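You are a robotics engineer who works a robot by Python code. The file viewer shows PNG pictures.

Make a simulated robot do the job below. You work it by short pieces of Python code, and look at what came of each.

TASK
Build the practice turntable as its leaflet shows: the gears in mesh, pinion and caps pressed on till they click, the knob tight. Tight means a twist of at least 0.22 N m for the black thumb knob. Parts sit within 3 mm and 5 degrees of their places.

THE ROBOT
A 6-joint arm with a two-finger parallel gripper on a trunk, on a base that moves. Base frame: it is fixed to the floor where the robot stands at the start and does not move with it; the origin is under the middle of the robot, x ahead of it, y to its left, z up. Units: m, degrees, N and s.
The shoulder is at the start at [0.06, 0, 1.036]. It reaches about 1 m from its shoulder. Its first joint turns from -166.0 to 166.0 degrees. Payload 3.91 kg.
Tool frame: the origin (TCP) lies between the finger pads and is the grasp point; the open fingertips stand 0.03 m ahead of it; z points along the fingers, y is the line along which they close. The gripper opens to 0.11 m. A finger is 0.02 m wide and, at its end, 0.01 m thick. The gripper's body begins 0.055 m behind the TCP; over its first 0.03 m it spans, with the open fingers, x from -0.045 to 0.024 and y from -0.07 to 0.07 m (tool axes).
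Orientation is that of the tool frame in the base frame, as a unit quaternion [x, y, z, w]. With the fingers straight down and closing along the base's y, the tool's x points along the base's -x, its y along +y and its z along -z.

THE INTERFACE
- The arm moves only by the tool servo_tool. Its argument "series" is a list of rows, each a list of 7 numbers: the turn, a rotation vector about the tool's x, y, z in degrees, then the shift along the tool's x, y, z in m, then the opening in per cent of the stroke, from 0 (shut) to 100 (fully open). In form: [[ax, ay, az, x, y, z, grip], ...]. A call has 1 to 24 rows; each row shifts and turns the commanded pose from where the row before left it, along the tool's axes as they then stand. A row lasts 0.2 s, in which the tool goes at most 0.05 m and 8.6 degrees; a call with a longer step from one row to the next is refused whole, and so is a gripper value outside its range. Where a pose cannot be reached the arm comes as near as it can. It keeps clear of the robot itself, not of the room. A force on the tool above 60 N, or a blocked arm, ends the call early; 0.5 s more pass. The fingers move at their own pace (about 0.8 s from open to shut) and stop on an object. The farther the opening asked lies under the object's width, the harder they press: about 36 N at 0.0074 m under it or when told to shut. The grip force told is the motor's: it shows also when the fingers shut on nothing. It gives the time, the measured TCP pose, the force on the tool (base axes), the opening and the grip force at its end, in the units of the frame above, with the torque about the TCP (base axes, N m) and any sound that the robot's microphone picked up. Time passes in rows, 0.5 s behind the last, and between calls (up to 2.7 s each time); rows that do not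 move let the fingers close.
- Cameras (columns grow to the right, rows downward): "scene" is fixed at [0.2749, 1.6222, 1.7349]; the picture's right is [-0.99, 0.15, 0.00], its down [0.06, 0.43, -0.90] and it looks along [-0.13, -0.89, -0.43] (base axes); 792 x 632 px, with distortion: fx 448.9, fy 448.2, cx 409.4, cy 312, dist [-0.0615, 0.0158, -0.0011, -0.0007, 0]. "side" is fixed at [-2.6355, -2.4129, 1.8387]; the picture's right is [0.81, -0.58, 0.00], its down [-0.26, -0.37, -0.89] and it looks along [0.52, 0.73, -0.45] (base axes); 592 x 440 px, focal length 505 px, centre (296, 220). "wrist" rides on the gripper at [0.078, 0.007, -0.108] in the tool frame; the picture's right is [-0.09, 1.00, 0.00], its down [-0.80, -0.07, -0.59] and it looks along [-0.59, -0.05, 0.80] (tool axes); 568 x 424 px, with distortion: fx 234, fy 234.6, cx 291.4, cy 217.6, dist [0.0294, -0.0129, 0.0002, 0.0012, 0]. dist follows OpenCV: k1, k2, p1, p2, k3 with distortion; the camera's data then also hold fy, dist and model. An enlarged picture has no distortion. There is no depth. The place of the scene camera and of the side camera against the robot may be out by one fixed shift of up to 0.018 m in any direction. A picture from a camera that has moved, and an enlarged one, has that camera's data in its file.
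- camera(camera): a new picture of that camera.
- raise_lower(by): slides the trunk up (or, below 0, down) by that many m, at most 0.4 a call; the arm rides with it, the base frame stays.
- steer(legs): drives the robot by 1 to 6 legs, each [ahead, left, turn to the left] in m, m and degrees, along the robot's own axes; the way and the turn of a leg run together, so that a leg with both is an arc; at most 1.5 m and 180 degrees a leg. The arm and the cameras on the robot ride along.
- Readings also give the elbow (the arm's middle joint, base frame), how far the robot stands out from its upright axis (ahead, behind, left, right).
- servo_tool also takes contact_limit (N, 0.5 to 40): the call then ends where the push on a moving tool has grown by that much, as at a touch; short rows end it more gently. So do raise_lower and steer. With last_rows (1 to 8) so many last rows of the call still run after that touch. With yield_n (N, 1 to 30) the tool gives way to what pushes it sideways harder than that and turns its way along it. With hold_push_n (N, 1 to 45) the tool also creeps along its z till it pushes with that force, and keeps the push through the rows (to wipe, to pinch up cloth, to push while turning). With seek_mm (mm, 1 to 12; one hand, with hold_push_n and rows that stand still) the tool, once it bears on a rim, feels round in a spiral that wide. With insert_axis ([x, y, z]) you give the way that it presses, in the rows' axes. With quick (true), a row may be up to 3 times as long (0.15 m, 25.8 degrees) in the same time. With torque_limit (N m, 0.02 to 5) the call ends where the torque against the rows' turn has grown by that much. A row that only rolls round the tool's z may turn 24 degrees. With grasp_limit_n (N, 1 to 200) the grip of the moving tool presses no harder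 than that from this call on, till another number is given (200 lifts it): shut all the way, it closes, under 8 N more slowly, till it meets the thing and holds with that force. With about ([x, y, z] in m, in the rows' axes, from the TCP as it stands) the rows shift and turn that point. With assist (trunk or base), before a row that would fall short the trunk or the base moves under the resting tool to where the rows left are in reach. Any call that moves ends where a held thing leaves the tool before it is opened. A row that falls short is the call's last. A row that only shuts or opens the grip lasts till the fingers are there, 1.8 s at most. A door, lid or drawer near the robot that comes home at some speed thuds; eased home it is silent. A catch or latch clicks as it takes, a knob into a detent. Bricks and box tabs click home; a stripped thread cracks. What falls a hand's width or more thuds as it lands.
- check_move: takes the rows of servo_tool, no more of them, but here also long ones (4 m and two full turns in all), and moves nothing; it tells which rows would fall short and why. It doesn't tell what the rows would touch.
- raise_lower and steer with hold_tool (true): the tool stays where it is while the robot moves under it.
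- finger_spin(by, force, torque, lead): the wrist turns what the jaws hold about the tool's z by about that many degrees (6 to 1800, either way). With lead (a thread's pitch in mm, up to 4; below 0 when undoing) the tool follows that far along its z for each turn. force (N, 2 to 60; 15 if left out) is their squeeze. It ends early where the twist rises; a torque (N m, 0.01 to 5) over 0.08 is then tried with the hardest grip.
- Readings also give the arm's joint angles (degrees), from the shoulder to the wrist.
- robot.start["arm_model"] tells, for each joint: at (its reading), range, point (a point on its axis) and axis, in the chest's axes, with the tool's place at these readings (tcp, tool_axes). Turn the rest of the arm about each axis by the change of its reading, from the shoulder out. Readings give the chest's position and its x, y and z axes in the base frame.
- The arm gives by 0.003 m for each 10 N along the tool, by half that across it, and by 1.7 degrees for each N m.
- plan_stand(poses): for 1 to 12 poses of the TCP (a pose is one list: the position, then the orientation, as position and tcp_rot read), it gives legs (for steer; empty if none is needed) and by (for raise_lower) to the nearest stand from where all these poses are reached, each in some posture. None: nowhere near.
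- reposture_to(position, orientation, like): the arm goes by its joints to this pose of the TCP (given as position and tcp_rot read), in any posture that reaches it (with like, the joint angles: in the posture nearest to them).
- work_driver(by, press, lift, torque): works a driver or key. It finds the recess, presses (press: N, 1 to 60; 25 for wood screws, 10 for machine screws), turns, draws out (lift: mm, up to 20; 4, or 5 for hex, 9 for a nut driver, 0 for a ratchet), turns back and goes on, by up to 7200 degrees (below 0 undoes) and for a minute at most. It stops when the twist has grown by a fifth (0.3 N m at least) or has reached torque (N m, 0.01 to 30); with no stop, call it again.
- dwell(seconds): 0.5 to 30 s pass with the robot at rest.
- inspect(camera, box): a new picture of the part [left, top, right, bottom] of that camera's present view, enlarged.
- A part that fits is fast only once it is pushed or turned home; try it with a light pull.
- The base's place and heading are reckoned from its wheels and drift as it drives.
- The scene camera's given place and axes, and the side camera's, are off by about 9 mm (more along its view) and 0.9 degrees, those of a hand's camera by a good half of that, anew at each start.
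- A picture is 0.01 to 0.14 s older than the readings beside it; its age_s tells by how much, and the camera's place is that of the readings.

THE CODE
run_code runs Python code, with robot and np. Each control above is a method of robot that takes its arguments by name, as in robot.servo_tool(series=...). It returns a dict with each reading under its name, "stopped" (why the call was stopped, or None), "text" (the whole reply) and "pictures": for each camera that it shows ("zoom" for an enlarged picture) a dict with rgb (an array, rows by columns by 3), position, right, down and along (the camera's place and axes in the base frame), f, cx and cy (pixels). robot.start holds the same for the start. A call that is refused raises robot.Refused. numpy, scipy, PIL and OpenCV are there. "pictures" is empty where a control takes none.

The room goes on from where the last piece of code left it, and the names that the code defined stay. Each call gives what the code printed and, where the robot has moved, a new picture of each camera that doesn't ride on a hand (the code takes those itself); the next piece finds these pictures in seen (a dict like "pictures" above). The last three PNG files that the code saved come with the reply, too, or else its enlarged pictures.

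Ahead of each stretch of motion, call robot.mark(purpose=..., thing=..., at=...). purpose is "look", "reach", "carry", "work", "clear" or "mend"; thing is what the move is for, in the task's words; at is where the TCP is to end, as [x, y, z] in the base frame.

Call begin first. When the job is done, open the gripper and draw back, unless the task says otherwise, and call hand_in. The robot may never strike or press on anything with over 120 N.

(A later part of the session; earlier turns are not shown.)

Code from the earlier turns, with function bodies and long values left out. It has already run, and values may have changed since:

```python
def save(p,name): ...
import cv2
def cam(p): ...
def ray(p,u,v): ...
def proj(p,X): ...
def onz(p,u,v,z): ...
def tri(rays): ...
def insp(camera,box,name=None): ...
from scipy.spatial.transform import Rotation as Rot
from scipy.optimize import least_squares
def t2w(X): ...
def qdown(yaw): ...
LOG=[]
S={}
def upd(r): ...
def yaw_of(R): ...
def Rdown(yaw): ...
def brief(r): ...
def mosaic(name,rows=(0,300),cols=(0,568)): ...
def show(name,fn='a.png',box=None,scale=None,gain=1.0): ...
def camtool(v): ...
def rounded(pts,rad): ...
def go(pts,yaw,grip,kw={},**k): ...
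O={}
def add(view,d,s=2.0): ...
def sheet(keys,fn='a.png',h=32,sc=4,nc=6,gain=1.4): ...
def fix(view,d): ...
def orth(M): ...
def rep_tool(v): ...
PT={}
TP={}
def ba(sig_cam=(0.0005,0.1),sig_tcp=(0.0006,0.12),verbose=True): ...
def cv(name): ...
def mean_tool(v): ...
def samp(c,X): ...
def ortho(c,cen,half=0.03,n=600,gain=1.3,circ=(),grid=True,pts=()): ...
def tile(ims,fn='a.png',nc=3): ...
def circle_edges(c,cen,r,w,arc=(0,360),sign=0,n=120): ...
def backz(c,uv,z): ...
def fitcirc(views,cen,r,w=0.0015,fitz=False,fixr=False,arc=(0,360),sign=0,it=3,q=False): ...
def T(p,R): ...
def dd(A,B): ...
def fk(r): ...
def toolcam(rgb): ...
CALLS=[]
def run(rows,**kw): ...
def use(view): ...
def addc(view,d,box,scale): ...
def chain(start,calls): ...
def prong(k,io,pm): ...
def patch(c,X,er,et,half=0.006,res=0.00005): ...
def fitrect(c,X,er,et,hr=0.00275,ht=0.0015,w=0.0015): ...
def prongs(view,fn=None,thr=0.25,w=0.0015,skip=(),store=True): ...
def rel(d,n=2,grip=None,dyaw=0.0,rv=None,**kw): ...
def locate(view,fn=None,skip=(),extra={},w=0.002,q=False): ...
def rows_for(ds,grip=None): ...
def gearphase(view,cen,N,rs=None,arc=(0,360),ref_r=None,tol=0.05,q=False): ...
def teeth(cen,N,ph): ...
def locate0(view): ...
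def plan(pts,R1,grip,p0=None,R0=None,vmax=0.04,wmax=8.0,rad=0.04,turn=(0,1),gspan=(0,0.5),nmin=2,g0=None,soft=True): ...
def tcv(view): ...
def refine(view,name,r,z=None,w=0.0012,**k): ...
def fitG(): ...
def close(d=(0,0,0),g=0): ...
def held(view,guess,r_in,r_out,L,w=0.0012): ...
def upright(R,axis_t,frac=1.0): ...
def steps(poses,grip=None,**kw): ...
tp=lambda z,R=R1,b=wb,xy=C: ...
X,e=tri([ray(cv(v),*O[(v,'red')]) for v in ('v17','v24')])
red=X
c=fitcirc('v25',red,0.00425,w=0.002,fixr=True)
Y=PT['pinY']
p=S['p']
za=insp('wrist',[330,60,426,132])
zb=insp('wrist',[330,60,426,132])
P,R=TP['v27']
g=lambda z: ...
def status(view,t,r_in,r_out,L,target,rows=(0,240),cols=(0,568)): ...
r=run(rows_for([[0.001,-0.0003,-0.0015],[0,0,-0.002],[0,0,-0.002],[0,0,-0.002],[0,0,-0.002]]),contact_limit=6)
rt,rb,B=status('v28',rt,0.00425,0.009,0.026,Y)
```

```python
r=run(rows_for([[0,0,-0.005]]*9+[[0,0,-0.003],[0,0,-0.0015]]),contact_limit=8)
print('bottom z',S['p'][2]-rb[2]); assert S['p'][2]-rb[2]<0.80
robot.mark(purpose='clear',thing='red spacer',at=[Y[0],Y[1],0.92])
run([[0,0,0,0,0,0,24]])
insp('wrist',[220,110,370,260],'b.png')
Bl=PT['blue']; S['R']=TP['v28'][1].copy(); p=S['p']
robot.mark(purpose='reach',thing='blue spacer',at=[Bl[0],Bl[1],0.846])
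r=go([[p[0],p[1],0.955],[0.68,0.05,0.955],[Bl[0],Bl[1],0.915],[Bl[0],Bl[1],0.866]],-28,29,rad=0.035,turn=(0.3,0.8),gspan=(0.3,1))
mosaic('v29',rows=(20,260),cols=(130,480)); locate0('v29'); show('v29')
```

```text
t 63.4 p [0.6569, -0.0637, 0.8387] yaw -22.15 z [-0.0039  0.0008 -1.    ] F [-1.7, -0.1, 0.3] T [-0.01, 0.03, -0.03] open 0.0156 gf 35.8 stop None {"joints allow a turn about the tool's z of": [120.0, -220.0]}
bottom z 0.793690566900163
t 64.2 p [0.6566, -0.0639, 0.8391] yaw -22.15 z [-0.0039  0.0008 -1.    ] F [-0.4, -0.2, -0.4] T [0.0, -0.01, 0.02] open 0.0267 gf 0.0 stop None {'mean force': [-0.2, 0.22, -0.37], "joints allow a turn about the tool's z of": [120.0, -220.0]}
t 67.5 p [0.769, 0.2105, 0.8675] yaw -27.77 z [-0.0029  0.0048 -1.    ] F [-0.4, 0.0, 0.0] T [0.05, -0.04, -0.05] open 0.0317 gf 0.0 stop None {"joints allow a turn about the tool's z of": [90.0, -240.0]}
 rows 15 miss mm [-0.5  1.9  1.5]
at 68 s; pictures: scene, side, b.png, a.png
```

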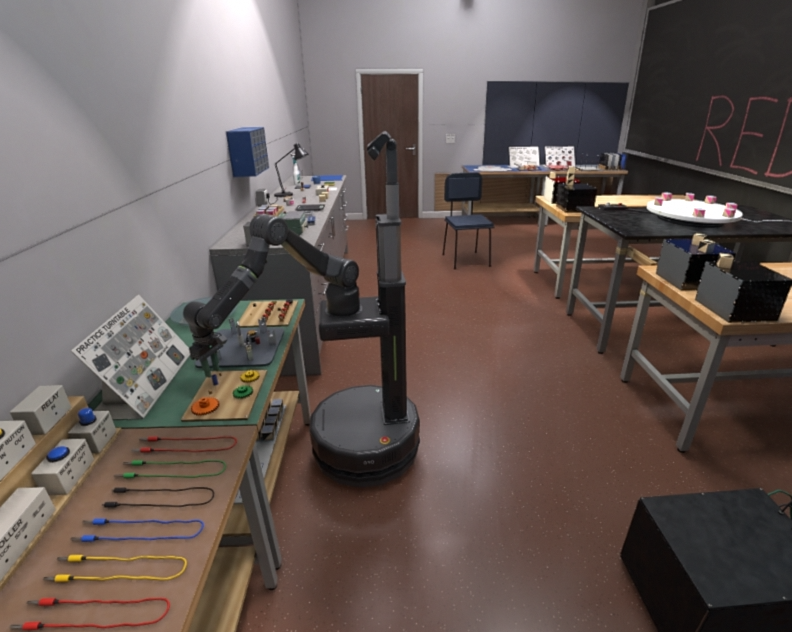

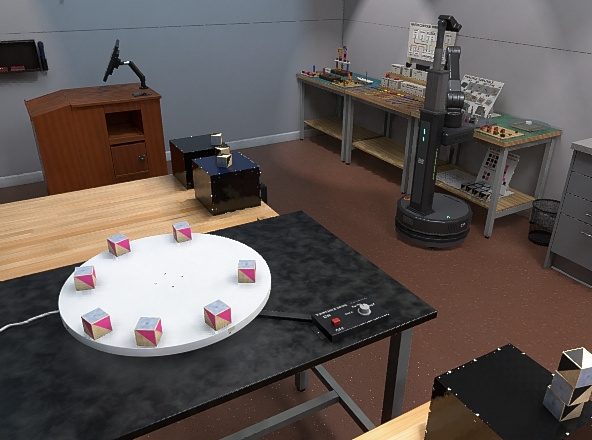

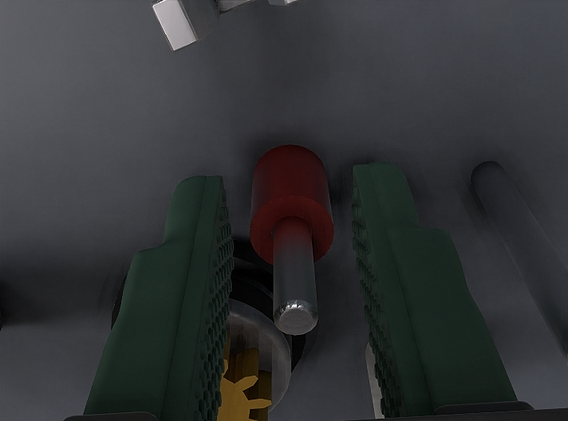

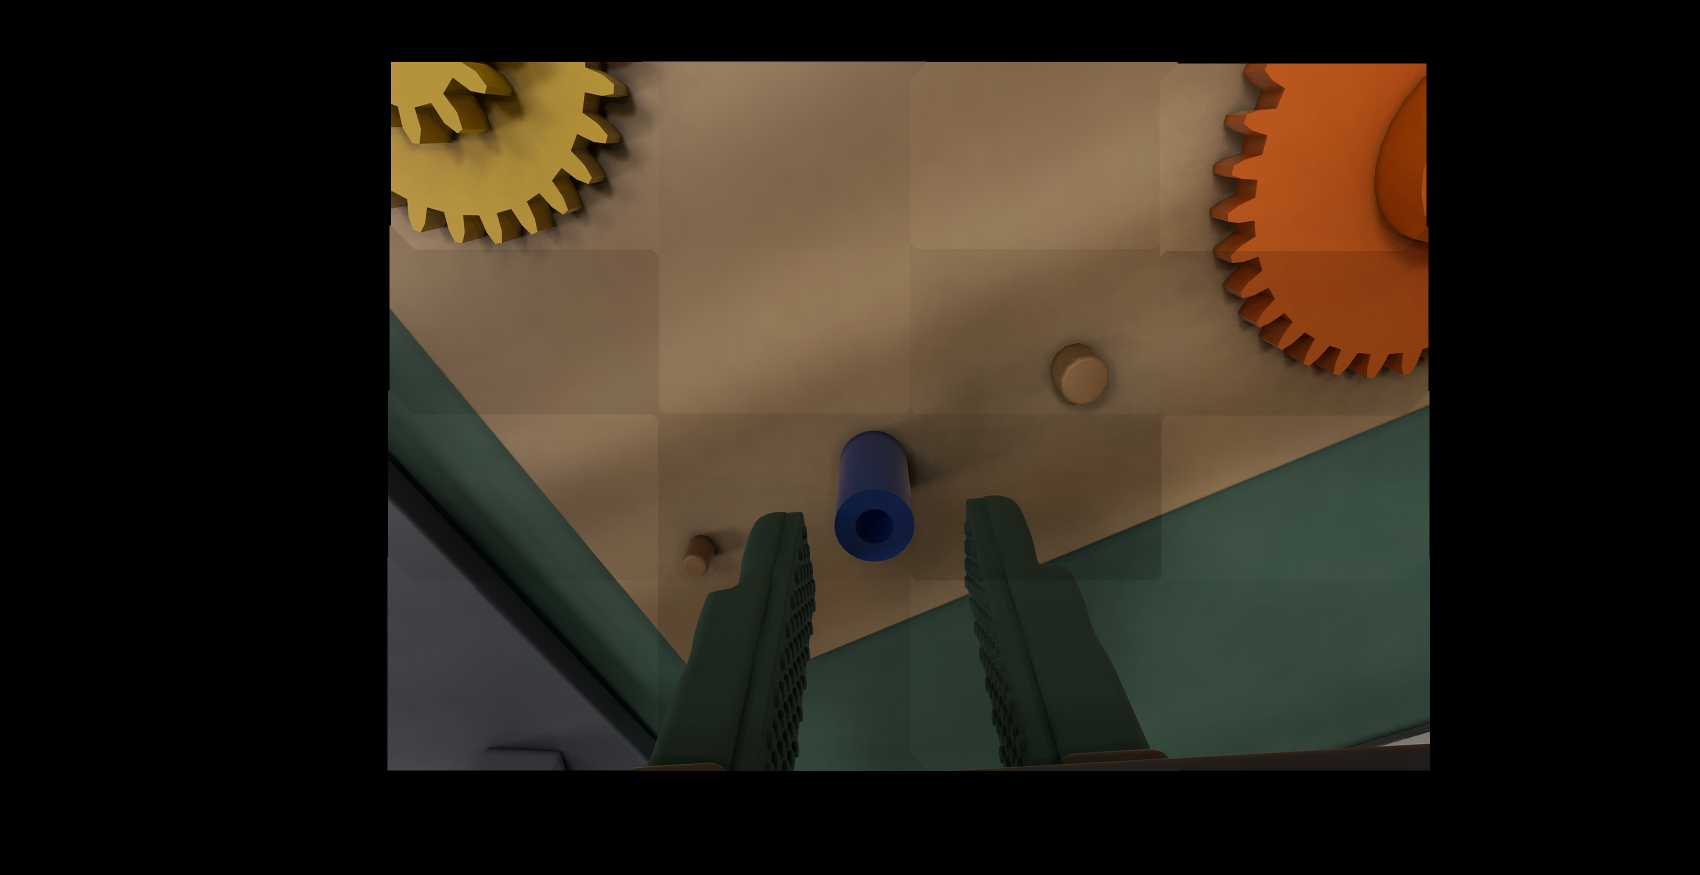

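```python
Bl=PT['blue'].copy(); Bl[2]=0.8274
c=fitcirc('v29',Bl,0.00425,w=0.002,fixr=True); assert np.linalg.norm(c[:2]-Bl[:2])<0.003
d=c[:3]+[0,0,0.019]-TP['v29'][0]; print(d)
r=run(rows_for([[d[0]*0.7,d[1]*0.7,d[2]*0.4],[0,0,d[2]*0.35],[0,0,d[2]*0.2],[0,0,d[2]*0.05]]))
mosaic('v30',rows=(130,230),cols=(245,345)); locate0('v30')
c=fitcirc('v30',Bl,0.00425,w=0.002,fixr=True); bt=TP['v30'][1].T@(c[:3]-TP['v30'][0]); print('in tool',bt,TP['v30'][0])
assert np.linalg.norm(bt[:2])<0.004
r=close((bt[0]*0.7,bt[1]*0.8,0.0)); assert 0.014<r['opening']<0.019
mosaic('v31',rows=(130,230),cols=(245,345)); locate0('v31')
bt,bb=held('v31',[0,0,TP['v31'][0][2]-0.8274],0.00425,0.009,0.037)
Gp=PT['pinG']; p=S['p']
robot.mark(purpose='carry',thing='blue spacer',at=[Gp[0],Gp[1],0.851])
r=go([[p[0],p[1],0.95],[Gp[0],Gp[1],0.95],[Gp[0],Gp[1],0.9245]],-28,0,rad=0.05)
bt,bb,B=status('v32',bt,0.00425,0.009,0.037,Gp); show('v32')
```

```text
circle [0.7678 0.2082 0.8274] r mm 4.25 med res 0.021 n 120
[-0.0012 -0.0023 -0.0216]
t 68.8 p [0.7691, 0.2086, 0.8458] yaw -27.77 z [-0.0029  0.0048 -1.    ] F [0.8, -0.2, -0.6] T [0.01, 0.01, -0.02] open 0.0317 gf 0.0 stop None {"joints allow a turn about the tool's z of": [90.0, -240.0]}
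circle [0.7691 0.2081 0.8274] r mm 4.25 med res 0.021 n 120
in tool [-0.      0.0002  0.0189] [0.769  0.2079 0.8463]
t 69.5 p [0.7687, 0.2085, 0.8456] yaw -27.77 z [-0.0053  0.0034 -1.    ] F [0.1, 0.2, -0.6] T [0.06, -0.02, 0.03] open 0.0156 gf 35.7 stop None {'mean force': [-0.04, -0.21, -0.28], "joints allow a turn about the tool's z of": [90.0, -240.0]}
top [-0.43 -0.   18.7 ] r 4.270 bottom [-0.73 -0.01 55.7 ] tilt deg [-0.46 -0.01]
t 72.2 p [0.6779, -0.0219, 0.9236] yaw -28.02 z [-0.0019  0.0005 -1.    ] F [-0.4, 0.6, -0.3] T [-0.04, 0.0, -0.02] open 0.0156 gf 36.1 stop None {"joints allow a turn about the tool's z of": [110.0, -230.0]}
 rows 12 miss mm [-0.3 -1.3 -0.9]
v32 n 15 corr [ 0.35  0.17 -0.21  0.01 -0.01 -0.12] res px med 0.41 max 1.21 P [ 0.6778 -0.0222  0.9242] yaw -28.16 z [-0.0017  0.0008 -1.    ]
top [-0.43  0.   18.7 ] r 4.271 bottom [-0.75 -0.02 55.7 ] tilt deg [-0.49 -0.04]
bottom [ 0.6784 -0.0226  0.8685] top [ 0.6782 -0.0224  0.9055] off mm [ 0.2  -1.94  6.44]
at 72 s; pictures: scene, side, a.png
```

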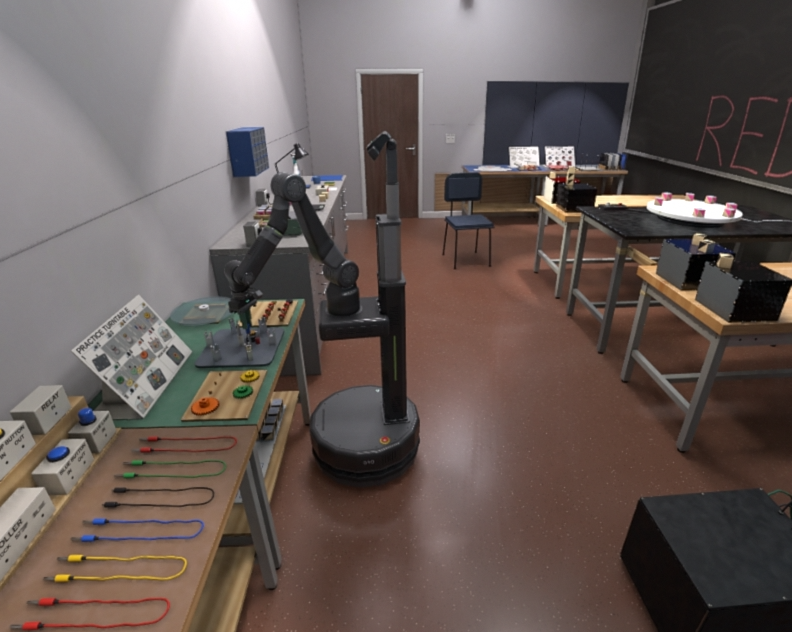

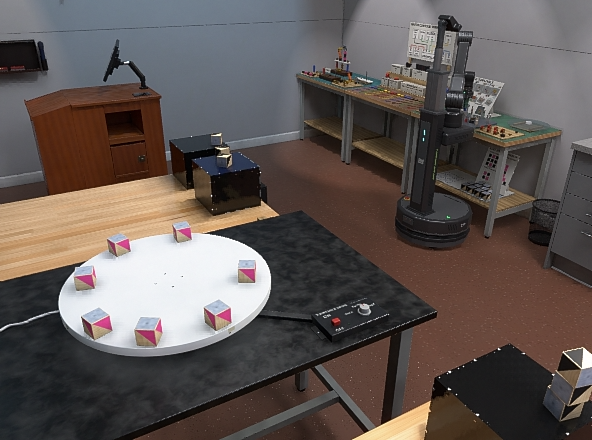

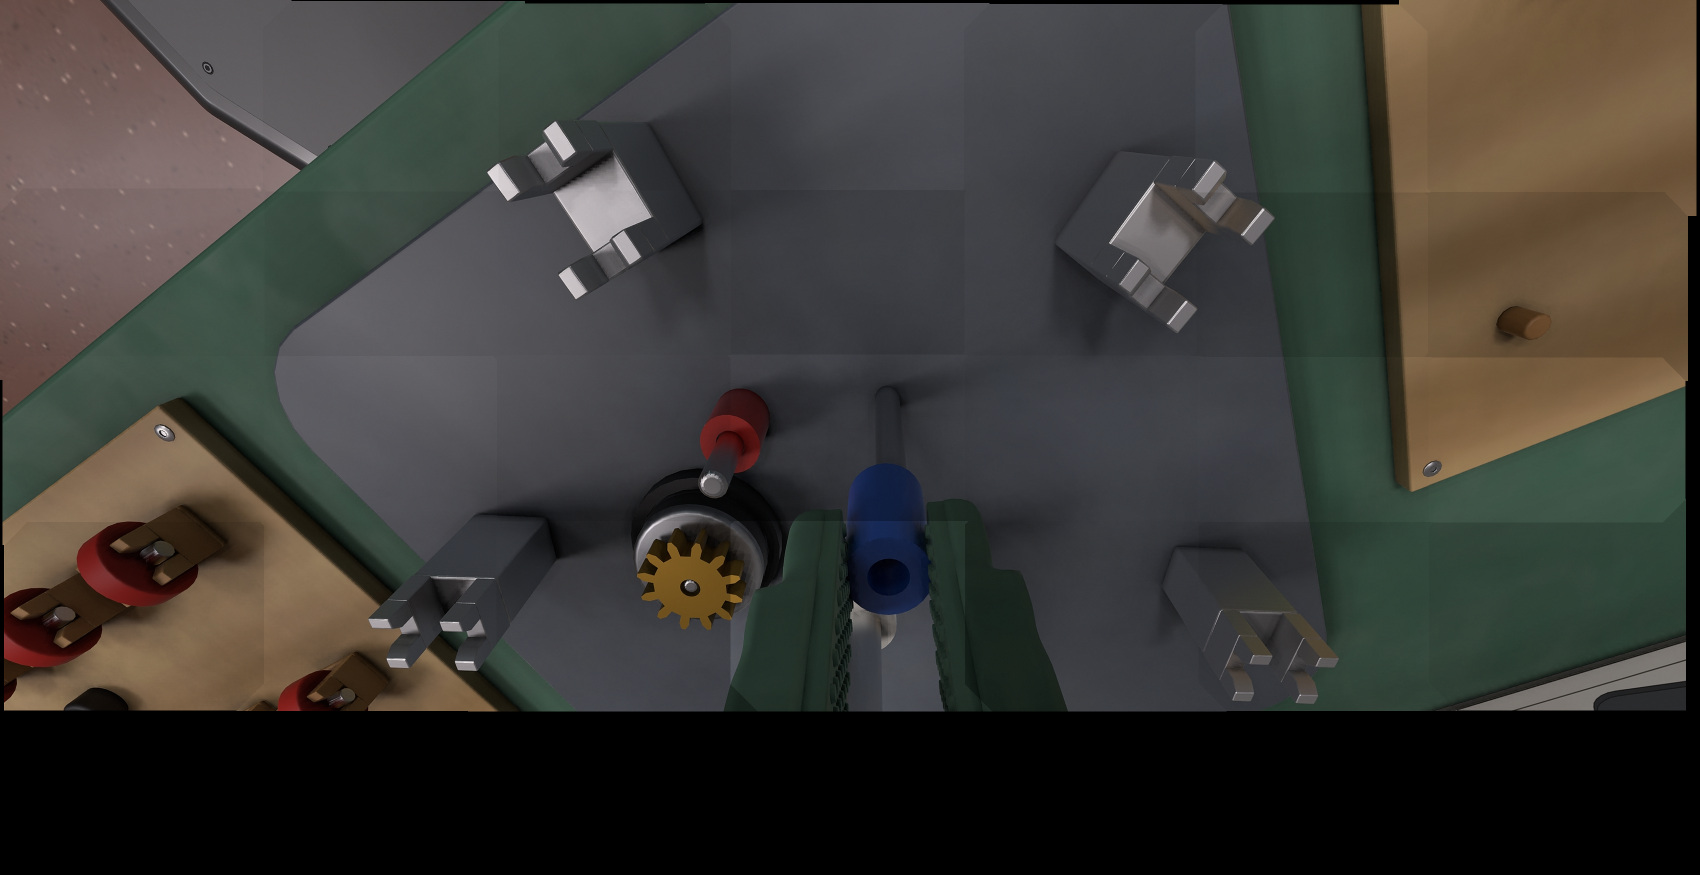

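```python
R1=upright(TP['v32'][1],bb-bt,0.8); tgt=Gp[:2]+[0,-0.0002]
tp=lambda z: np.array([tgt[0],tgt[1],z])-R1@bb
r=steps([(tp(0.866),R1),(tp(0.8635),R1),(tp(0.8615),R1),(tp(0.8595),R1),(tp(0.857),R1)],contact_limit=6)
bt,bb,B=status('v33',bt,0.00425,0.009,0.037,Gp); show('v33',box=(1400,700,2200,1400),scale=0.6,gain=1.5)
```

```text
t 74.0 p [0.6775, -0.0188, 0.9167] yaw -28.02 z [-0.0019  0.0005 -1.    ] F [1.8, 0.3, 2.3] T [0.02, -0.05, 0.03] open 0.0156 gf 36.5 stop stopped in row 5: the force on the tool changed by as much as was asked; the commanded pose now lies on the row's line, as far along as the tool got {"joints allow a turn about the tool's z of": [110.0, -230.0], 'stopped in row 5': "the force on the tool changed by as much as was asked; the commanded pose now lies on the row's line, as far along as the tool got"}
v33 n 14 corr [-0.13  0.54  0.26  0.    0.01 -0.12] res px med 0.56 max 1.23 P [ 0.6778 -0.0185  0.917 ] yaw -28.17 z [-0.0009  0.0008 -1.    ]
top [-0.44  0.01 18.7 ] r 4.275 bottom [-0.75 -0.02 55.7 ] tilt deg [-0.49 -0.05]
bottom [ 0.6784 -0.0189  0.8613] top [ 0.6782 -0.0187  0.8983] off mm [ 0.21  1.76 -0.74]
at 74 s; pictures: scene, side, a.png
```

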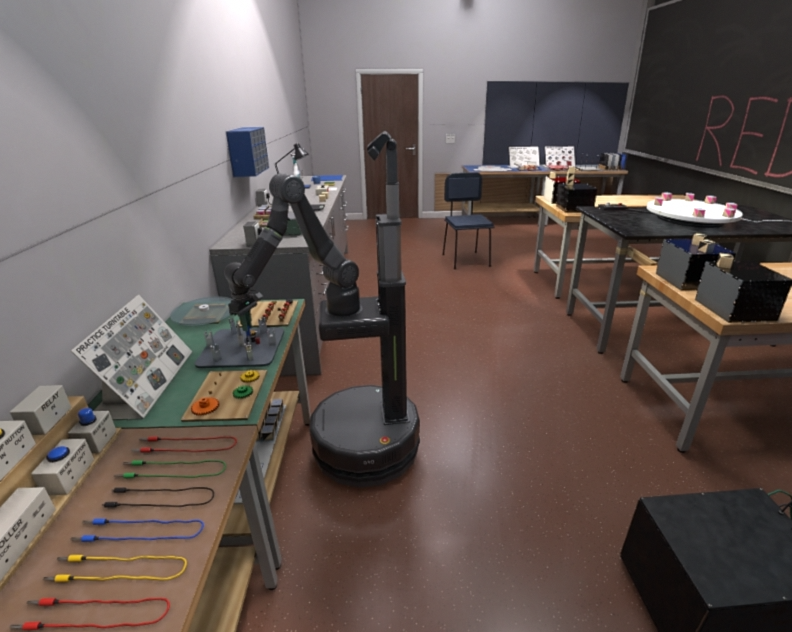

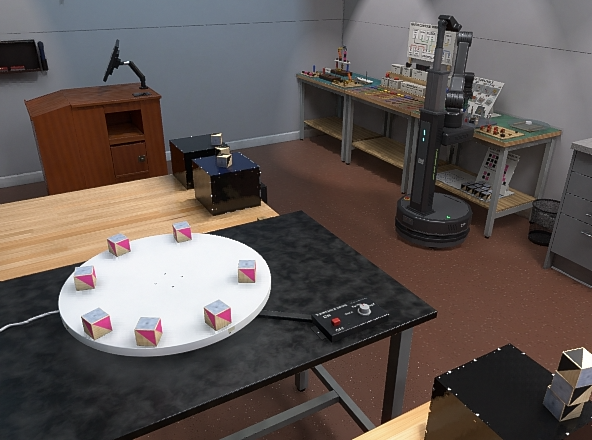

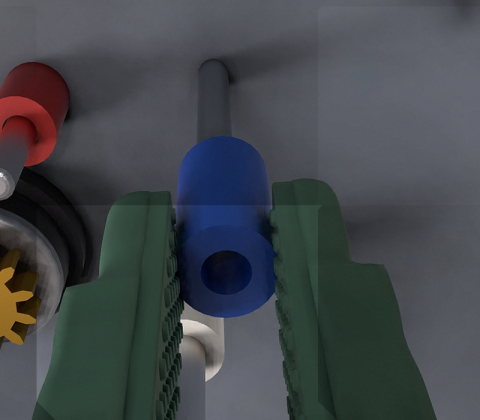

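```python
def fkq(q,r):
    return fk({'joint angles':q,'chest position':r['chest position'],'chest axes':r['chest axes']})
def ik(M,r,q0):
    idx=[0,1,3,4,5,6]
    def res(x):
        q=np.zeros(7); q[idx]=x; F=fkq(q,r); return np.r_[(F[:3,3]-M[:3,3])*1000,np.degrees(Rot.from_matrix(F[:3,:3]@M[:3,:3].T).as_rotvec())*3]
    return least_squares(res,np.array(q0)[idx]).x
idx=[0,1,3,4,5,6]
logs=[l for l in LOG]
def findlog(p):
    return [i for i,l in enumerate(logs) if np.allclose(l['position'],p,atol=1e-6)][-1]
for c in CALLS:
    i=findlog(c['post'][0]); a,b=logs[i-1],logs[i]
    M0=fkq(a['joint angles'],a); M1=chain(M0,[c])[-1]
    qc=ik(M1,a,b['joint angles']); qa=np.array(a['joint angles'])[idx]; qb=np.array(b['joint angles'])[idx]
    print('%5.1f'%b['time_s'],'S' if c['stopped'] else ' ','cmd',np.round(qc-qa,2),'err',np.round(qb-qc,2),'j5',qb[3])
```

```text
9.8   cmd [-1.95  3.98  4.8   0.38 -8.48 24.61] err [ 0.15 -0.38  0.2   0.22  0.28 -0.31] j5 0.2
 11.1   cmd [-0.24  0.23  0.48  0.   -0.71  0.23] err [ 0.04  0.07 -0.28 -0.    0.21 -0.03] j5 0.2
 13.7   cmd [-25.25  -4.74   2.23  -0.17   2.42   2.54] err [-0.05  0.34  0.07 -0.33 -0.52  0.66] j5 -0.3
 14.4   cmd [-0.15  1.53 -0.05 -0.01 -1.48  0.17] err [-0.15 -0.03 -0.15  0.01  0.28  0.13] j5 -0.3
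 16.0   cmd [ 0.09  1.82  0.16 -0.02 -1.97 -0.07] err [ 0.11 -0.22  0.04  0.22 -0.03 -0.23] j5 -0.1
 16.8   cmd [ 0. -0. -0. -0.  0. -0.] err [-0.   0.2  0.1  0.  -0.1 -0.6] j5 -0.1
 19.6   cmd [ 36.42   1.69  -8.59   0.07   7.02 -27.5 ] err [-0.32 -0.09 -0.01 -0.47  0.28  0.8 ] j5 -0.5
 20.7   cmd [ 0.07  2.75  0.27 -0.04 -3.02  0.58] err [ 0.13  0.05  0.13  0.04 -0.18 -0.18] j5 -0.5
 21.7   cmd [ 0.01  0.02 -0.05  0.    0.03 -0.02] err [ 0.09 -0.22  0.25  0.1  -0.33 -0.18] j5 -0.4
 24.6   cmd [-36.5   -9.09   7.59   0.18   1.54  36.37] err [ 0.2   0.19 -0.29  0.12  0.16 -0.27] j5 -0.1
 26.7 S cmd [ 0.02  2.67  0.54 -0.01 -3.21 -0.01] err [-0.22 -0.67  0.16 -0.19  0.51  0.31] j5 -0.3
 28.0 S cmd [ 0.01  1.15  0.03 -0.01 -1.17 -0.  ] err [ 0.09 -1.05 -0.23  0.11  1.37 -0.1 ] j5 -0.2
 28.8   cmd [ 0.   -0.42 -0.03  0.    0.45 -0.  ] err [-0.1   0.12  0.03 -0.2  -0.15  0.2 ] j5 -0.4
 29.9   cmd [-0.    0.38  0.03 -0.   -0.4   0.01] err [ 0.2  -0.18  0.07  0.3   0.   -0.51] j5 -0.1
 34.0   cmd [-26.86  12.32 -47.53   0.12  35.11  57.21] err [ 0.36  0.08  0.03  0.28 -0.31 -0.21] j5 0.3
 35.7   cmd [ 0.71  9.85 -6.58 -0.26 -3.11 -0.83] err [-0.01 -0.25  0.38 -0.24 -0.29  0.33] j5 -0.2
 36.6   cmd [-0.06  0.15 -0.14 -0.   -0.01  0.06] err [-0.14 -0.05  0.04  0.    0.21  0.04] j5 -0.2
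 40.0   cmd [ 22.81 -33.5   40.97   0.16  -7.38 -23.02] err [-0.21  0.3  -0.47 -0.36  0.28  0.12] j5 -0.4
 41.2   cmd [ 0.16  0.83  1.68  0.6  -3.   -0.5 ] err [ 0.24  0.07 -0.18  0.2   0.2  -0.3 ] j5 0.4
 42.6 S cmd [ -0.08  11.92   3.61   0.12 -15.54  -0.1 ] err [  0.08 -11.22  -2.91  -0.12  14.14   0.1 ] j5 0.4
 47.6 S cmd [ -0.1   11.38   2.92   0.11 -14.31  -0.06] err [-0.3  -1.18 -0.02 -0.71  1.01  0.86] j5 -0.2
 48.3   cmd [-0. -0.  0.  0. -0.  0.] err [ 0.1  0.1 -0.3  1.1  0.5 -0.9] j5 0.9
 52.3   cmd [-35.15  20.28 -43.48  -0.52  23.21  82.93] err [ 0.15  0.02 -0.42 -0.28  0.09  0.07] j5 0.1
 53.9   cmd [-0.08  1.8   1.15 -0.05 -2.7  -0.03] err [-0.12 -0.3   0.75  0.05 -0.6   0.13] j5 0.1
 54.7   cmd [ 0.05  0.15 -0.33  0.    0.19 -0.05] err [ 0.05  0.15 -0.37 -0.2   0.71  0.15] j5 -0.1
 58.4   cmd [ 31.53 -30.87  52.72   0.32 -22.1  -31.82] err [-0.13  0.27  0.08  0.08 -0.3   0.02] j5 0.3
 60.9   cmd [ 0.11  1.37  0.12  0.01 -1.49 -0.13] err [-0.01  0.03  0.08 -0.11 -0.21  0.13] j5 0.2
 63.4   cmd [-0.    7.13  0.71  0.05 -7.84 -0.05] err [ 0.1   0.07 -0.21  0.25  0.24 -0.25] j5 0.5
 64.2   cmd [ 0.  0.  0. -0. -0.  0.] err [-0.  -0.   0.1 -0.1  0.1  0. ] j5 0.4
 67.5   cmd [-16.15  16.3  -46.85  -0.22  30.59  22.31] err [-0.05 -0.2  -0.05  0.22  0.01 -0.41] j5 0.4
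 68.8   cmd [ 0.04  1.7   0.62  0.01 -2.32 -0.06] err [ 0.06 -0.1   0.18 -0.01 -0.18 -0.04] j5 0.4
 69.5   cmd [0. 0. 0. 0. 0. 0.] err [0. 0. 0. 0. 0. 0.] j5 0.4
 72.2   cmd [ 12.53 -26.36  38.31  -0.26 -11.96 -12.09] err [ 0.07  0.06 -0.01  0.06  0.16  0.09] j5 0.2
 74.0 S cmd [-0.03  1.46  0.11  0.43 -1.46 -0.29] err [-0.37 -0.46 -0.01 -0.53  0.36  0.79] j5 0.1
at 74 s; pictures: none, as the robot has not moved
```

```python
use('v33')
r=run(rows_for([[-0.0001,-0.0008,0.0006],[-0.0001,-0.0007,0],[0,0,-0.0015],[0,0,-0.002],[0,0,-0.002],[0,0,-0.002]]),contact_limit=6)
bt,bb,B=status('v34',bt,0.00425,0.009,0.037,Gp); show('v34',box=(1400,700,2200,1400),scale=0.6,gain=1.5)
```

```text
t 75.5 p [0.6778, -0.0199, 0.9084] yaw -28.13 z [-0.0019  0.0005 -1.    ] F [-0.2, 0.0, -0.3] T [0.02, -0.08, -0.03] open 0.0156 gf 36.0 stop None {"joints allow a turn about the tool's z of": [110.0, -230.0]}
v34 n 10 corr [ 0.16  0.54  0.34 -0.03 -0.01 -0.09] res px med 0.18 max 1.25 P [ 0.6774 -0.02    0.9083] yaw -28.19 z [-0.0006 -0.     -1.    ]
top [-0.43  0.   18.7 ] r 4.275 bottom [-0.75 -0.02 55.7 ] tilt deg [-0.49 -0.04]
bottom [ 0.6781 -0.0204  0.8526] top [ 0.6778 -0.0202  0.8896] off mm [-0.12  0.28 -9.39]
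at 76 s; pictures: scene, side, a.png
```

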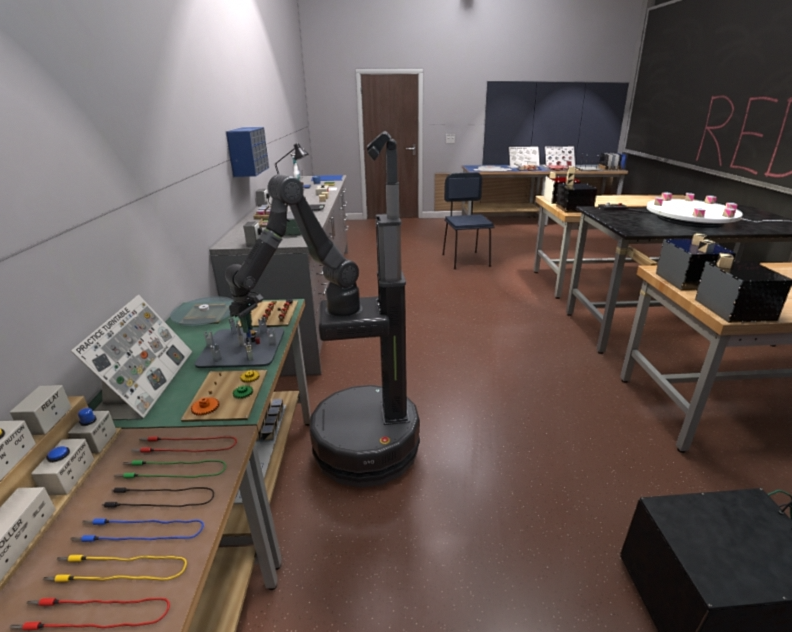

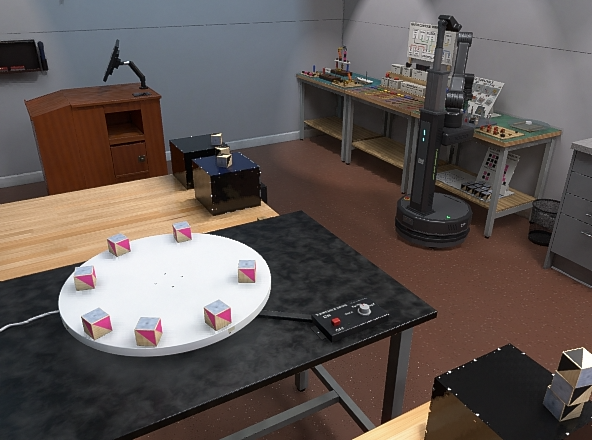

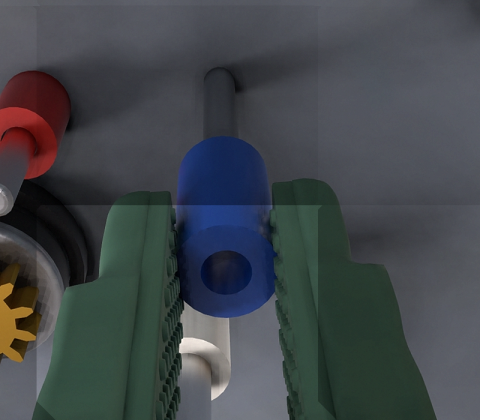

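```python
r=run(rows_for([[0,-0.0002,-0.005]]+[[0,0,-0.005]]*10+[[0,0,-0.002]]),contact_limit=8)
print('bottom z',S['p'][2]-bb[2]); assert S['p'][2]-bb[2]<0.802
robot.mark(purpose='clear',thing='blue spacer',at=[Gp[0],Gp[1],0.93])
run([[0,0,0,0,0,0,25]])
pc=fitcirc(['v20','v22','v23','v32'],[0.6852,-0.1022,0.8308],0.00325,w=0.0008,fitz=True,sign=1); PT['pinion2']=pc[:3]
for v in ('v20','v23','v32'): php=gearphase(v,pc,12)
Yg,Gg,Og=PT['yellow'],PT['green'],PT['orange']
ims=[]
for nm,X,vs in (('yellow',Yg,('v1','v2','v20','v24')),('green',Gg,('v1','v17'))):
    for v in vs:
        print(nm,v); a=gearphase(v,X,12); Xb=np.r_[X[:2],0.8005]; b=gearphase(v,Xb,26)
    ims.append(ortho(vs[1],X,0.04,pts=teeth(X,12,a))); ims.append(ortho(vs[1],Xb,0.04,pts=teeth(Xb,26,b)))
Ob=np.r_[Og[:2],0.8005]; b=gearphase('v1',Ob,34,arc=(70,290)); b=gearphase('v17',Ob,34,arc=(70,270))
ims+= [ortho('v17',Og,0.03),ortho('v1',Ob,0.05,pts=teeth(Ob,34,b))]
tile(ims)
```

```text
t 78.2 p [0.6782, -0.0202, 0.8512] yaw -28.13 z [-0.0019  0.0005 -1.    ] F [0.8, -0.5, 0.0] T [0.03, -0.02, 0.0] open 0.0156 gf 35.7 stop None {"joints allow a turn about the tool's z of": [110.0, -230.0]}
bottom z 0.7954984627769801
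t 79.0 p [0.6777, -0.0203, 0.8515] yaw -28.02 z [-0.0024 -0.0015 -1.    ] F [0.1, -0.5, 0.3] T [-0.01, -0.02, 0.0] open 0.0278 gf 0.0 stop None {'mean force': [0.58, 0.12, 0.17], "joints allow a turn about the tool's z of": [110.0, -230.0]}
circle [ 0.6855 -0.1019  0.8303] r mm 3.26 med res 0.038 n 480
tooth at 10.52 (pitch 30.00) strength 0.18
tooth at 10.59 (pitch 30.00) strength 0.16
tooth at 10.55 (pitch 30.00) strength 0.15
yellow v1
tooth at 24.21 (pitch 30.00) strength 0.19
tooth at 1.09 (pitch 13.85) strength 0.15
yellow v2
tooth at 24.12 (pitch 30.00) strength 0.23
tooth at 0.96 (pitch 13.85) strength 0.18
yellow v20
tooth at 24.19 (pitch 30.00) strength 0.23
tooth at 1.06 (pitch 13.85) strength 0.18
yellow v24
tooth at 24.58 (pitch 30.00) strength 0.21
tooth at 0.99 (pitch 13.85) strength 0.16
green v1
tooth at 24.18 (pitch 30.00) strength 0.18
tooth at 1.08 (pitch 13.85) strength 0.12
green v17
tooth at 24.14 (pitch 30.00) strength 0.19
tooth at 1.05 (pitch 13.85) strength 0.18
tooth at 9.83 (pitch 10.59) strength 0.14
tooth at 9.95 (pitch 10.59) strength 0.22
at 79 s; pictures: scene, side, a.png
```

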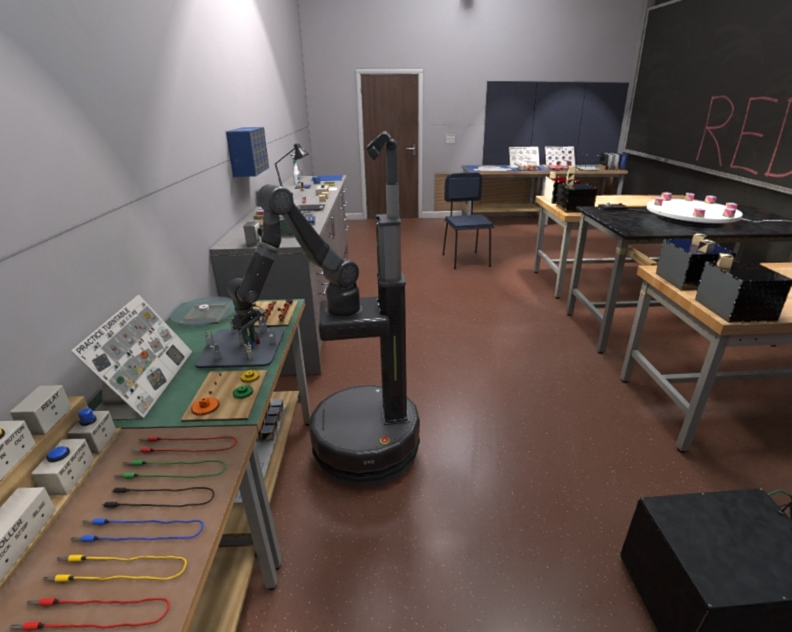

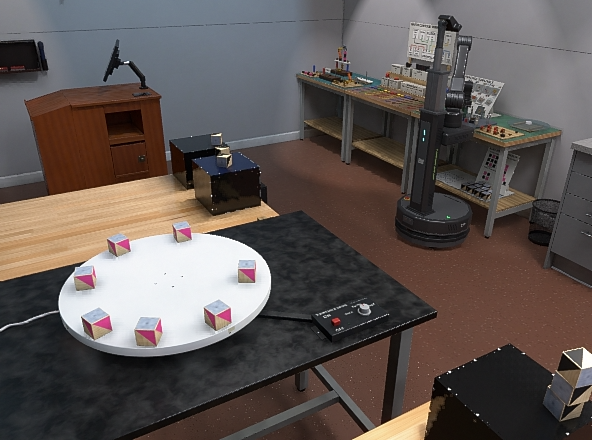

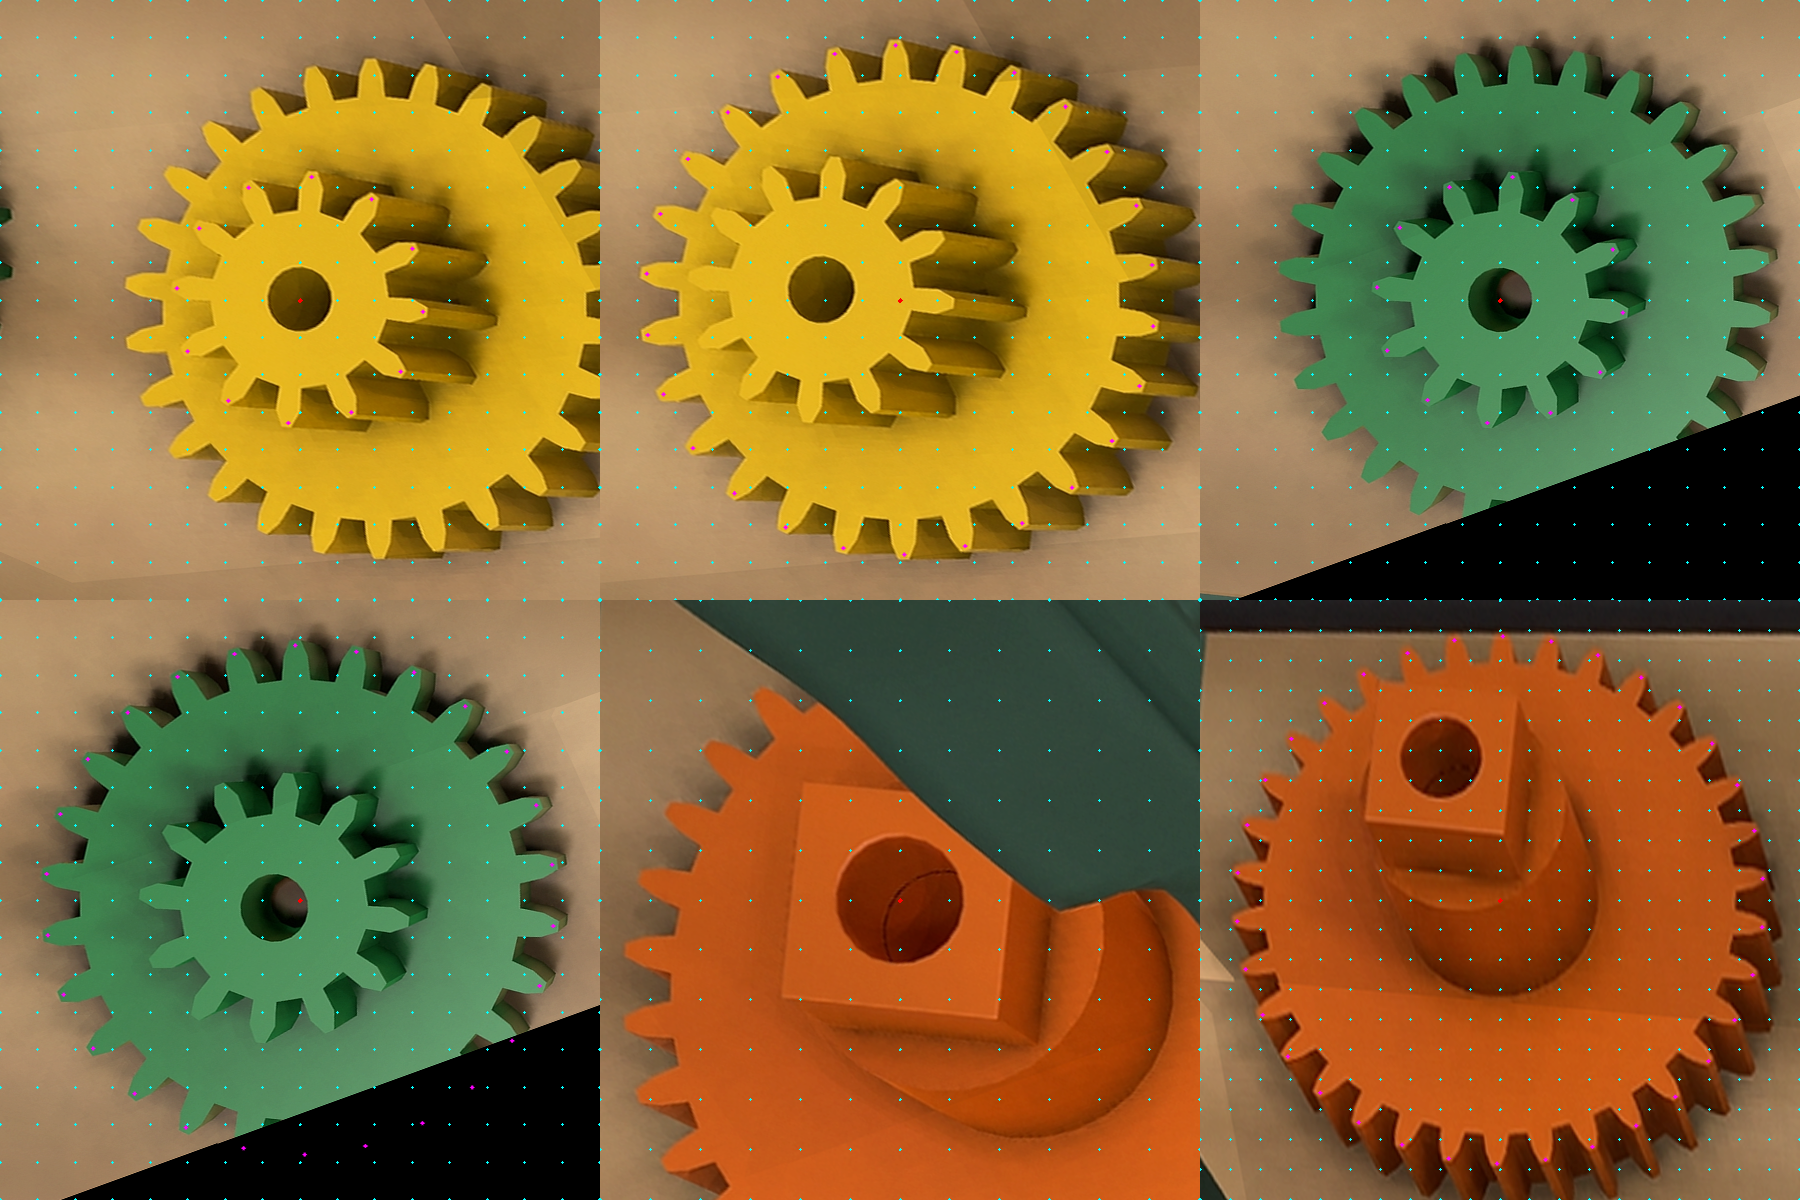

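```python
S['R']=orth(TP['v34'][1]+S['R']); p=S['p']
robot.mark(purpose='reach',thing='yellow gear',at=[Yg[0],Yg[1],0.832])
r=go([[p[0],p[1],0.935],[Yg[0],Yg[1]-0.02,0.925],[Yg[0],Yg[1],0.88],[Yg[0],Yg[1],0.852]],-20.85,42,rad=0.035,turn=(0.3,0.8),gspan=(0.3,1))
mosaic('v35',rows=(90,240),cols=(205,385)); locate0('v35')
c=fitcirc('v35',Yg,0.00425,w=0.002,fixr=True); a=gearphase('v35',c,12); print(yaw_of(TP['v35'][1]))
show('v35',box=(1300,600,2300,1400),scale=0.8,gain=1.2)
assert np.linalg.norm(c[:2]-Yg[:2])<0.003
d=c[:3]+[0,0,0.0197]-TP['v35'][0]; print(d)
rows=rows_for([[d[0]*0.7,d[1]*0.7,d[2]*0.4],[0,0,d[2]*0.35],[0,0,d[2]*0.2],[0,0,d[2]*0.05]]); rows[0][2]=float(-(a-45-yaw_of(TP['v35'][1])))
print(rows[0]); assert abs(rows[0][2])<2
r=run(rows)
mosaic('v36',rows=(130,230),cols=(245,345)); locate0('v36')
c=fitcirc('v36',Yg,0.00425,w=0.002,fixr=True); yt=TP['v36'][1].T@(c[:3]-TP['v36'][0]); print('in tool',yt,TP['v36'][0])
```

```text
t 81.8 p [0.6497, 0.1883, 0.8518] yaw -21.20 z [-0.0028  0.0066 -1.    ] F [-0.6, 0.2, 0.1] T [0.0, -0.02, -0.02] open 0.0456 gf 0.1 stop None {"joints allow a turn about the tool's z of": [90.0, -240.0]}
 rows 12 miss mm [-1.6  2.8 -0.2]
circle [0.6505 0.1857 0.8125] r mm 4.25 med res 0.022 n 120
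tooth at 23.89 (pitch 30.00) strength 0.11
-21.141209723101607
[ 0.0011 -0.0017 -0.0195]
[0.0, 0.0, -0.03601240149683704, -0.001173859024504694, -0.0008501032529954254, 0.007799086715054828, 42.0]
t 82.9 p [0.6514, 0.1856, 0.8325] yaw -21.20 z [-0.0028  0.0066 -1.    ] F [-0.2, 0.6, -0.3] T [0.0, 0.03, 0.01] open 0.0456 gf 0.1 stop None {"joints allow a turn about the tool's z of": [90.0, -240.0]}
circle [0.6509 0.1848 0.8125] r mm 4.25 med res 0.021 n 120
in tool [ 0.0004 -0.0003  0.0202] [0.6514 0.1848 0.8327]
at 83 s; pictures: scene, side, a.png
```

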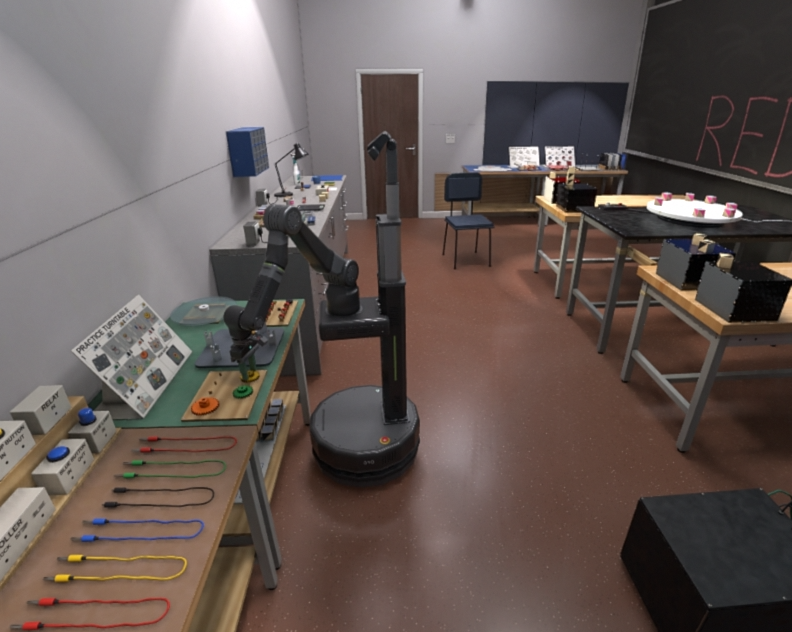

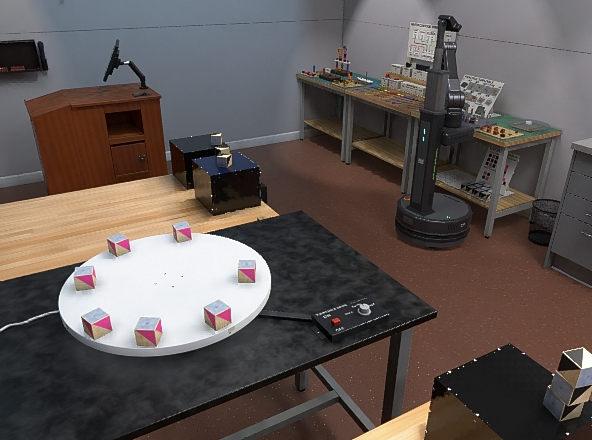

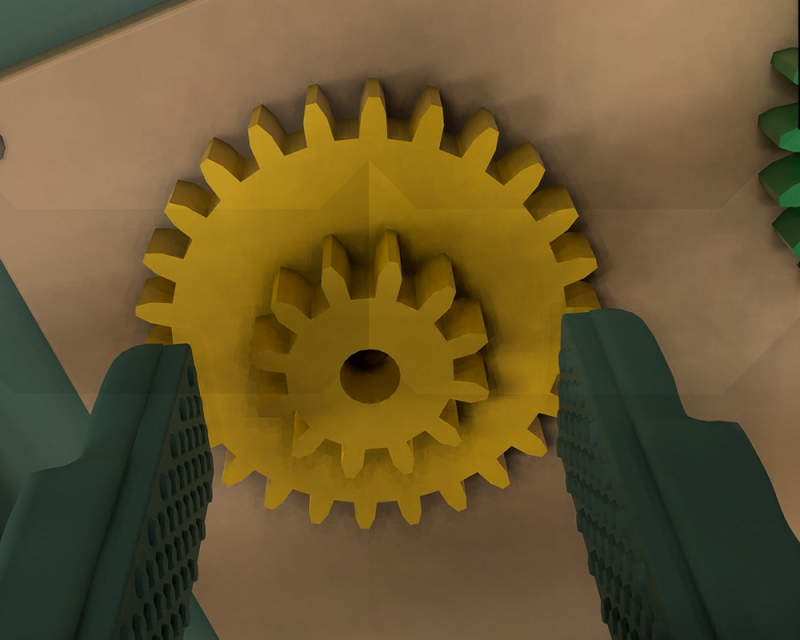

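```python
r=close((0,0,0)); assert 0.029<r['opening']<0.035
mosaic('v37',rows=(130,230),cols=(245,345)); locate0('v37')
yt=fitcirc(tcv('v37'),[0,0,(TP['v37'][0][2]+TP['v36'][0][2])/2-0.8125],0.00425,w=0.0012,fixr=True)[:3]
p=S['p']
robot.mark(purpose='carry',thing='yellow gear',at=[Y[0],Y[1],0.863])
r=go([[p[0],p[1],0.935],[Y[0],Y[1],0.935],[Y[0],Y[1],0.8995]],-15.2,0,rad=0.04)
def mesh_phase(A,NA,phA,B,NB):
    al=np.degrees(np.arctan2(B[1]-A[1],B[0]-A[0])); pa,pb_=360/NA,360/NB
    fr=((phA-al+pa/2)%pa-pa/2)/pa
    return (al+180-fr*pb_+pb_/2)%pb_
def gstatus(view,t,r_in,H,hbig,N,target,want,rows=(0,240),arcw=70):
    mosaic(view,rows=rows); locate(view); P,R=TP[view]
    t=fitcirc(tcv(view),t,r_in,w=0.001,fixr=True,q=True)[:3]
    Xb=P+R@(t+[0,0,H-hbig]); az=yaw_of(R)+180
    ph=gearphase(view,Xb,N,arc=(az-arcw,az+arcw),q=True); B=P+R@(t+[0,0,H]); pit=360/N
    dphi=(want-ph+pit/2)%pit-pit/2
    print('top in tool',np.round(t*1000,2),'bottom',B,'off mm',np.round((B-target)*1000,2),'phase %.2f want %.2f turn by %.2f'%(ph,want,dphi))
    return t,B,dphi,Xb,ph
wantY=mesh_phase(PT['pinion2'],12,10.55,Y,26)
yt,B,dphi,Xb,ph=gstatus('v38',yt,0.00425,0.022,0.010,26,Y,wantY); show('v38')
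tile([ortho('v38',Xb,0.045,pts=teeth(Xb,26,ph))],'b.png')
```

```text
t 83.9 p [0.6513, 0.1854, 0.8327] yaw -21.20 z [-0.0039  0.0007 -1.    ] F [0.6, -0.2, -0.3] T [0.0, 0.0, 0.02] open 0.0319 gf 36.5 stop None {'mean force': [0.15, 0.12, 0.04], "joints allow a turn about the tool's z of": [90.0, -240.0]}
circle [ 0.0007 -0.      0.0206] r mm 4.25 med res 0.000 n 120
t 86.8 p [0.6586, -0.0644, 0.8971] yaw -15.06 z [ 0.0022  0.0017 -1.    ] F [0.1, 0.8, -0.3] T [0.03, -0.01, -0.01] open 0.0319 gf 35.6 stop None {"joints allow a turn about the tool's z of": [120.0, -210.0]}
 rows 13 miss mm [ 1.3 -0.8 -2.4]
v38 n 12 corr [ 0.15  0.37  1.18 -0.01 -0.02 -0.02] res px med 0.60 max 2.00 P [ 0.6593 -0.0647  0.8983] yaw -15.04 z [ 0.0022  0.0023 -1.    ]
top in tool [ 0.68 -0.   20.62] bottom [ 0.6587 -0.0644  0.8557] off mm [ 1.36 -0.83  5.06] phase 7.06 want 6.59 turn by -0.46
at 87 s; pictures: scene, side, a.png, b.png
```

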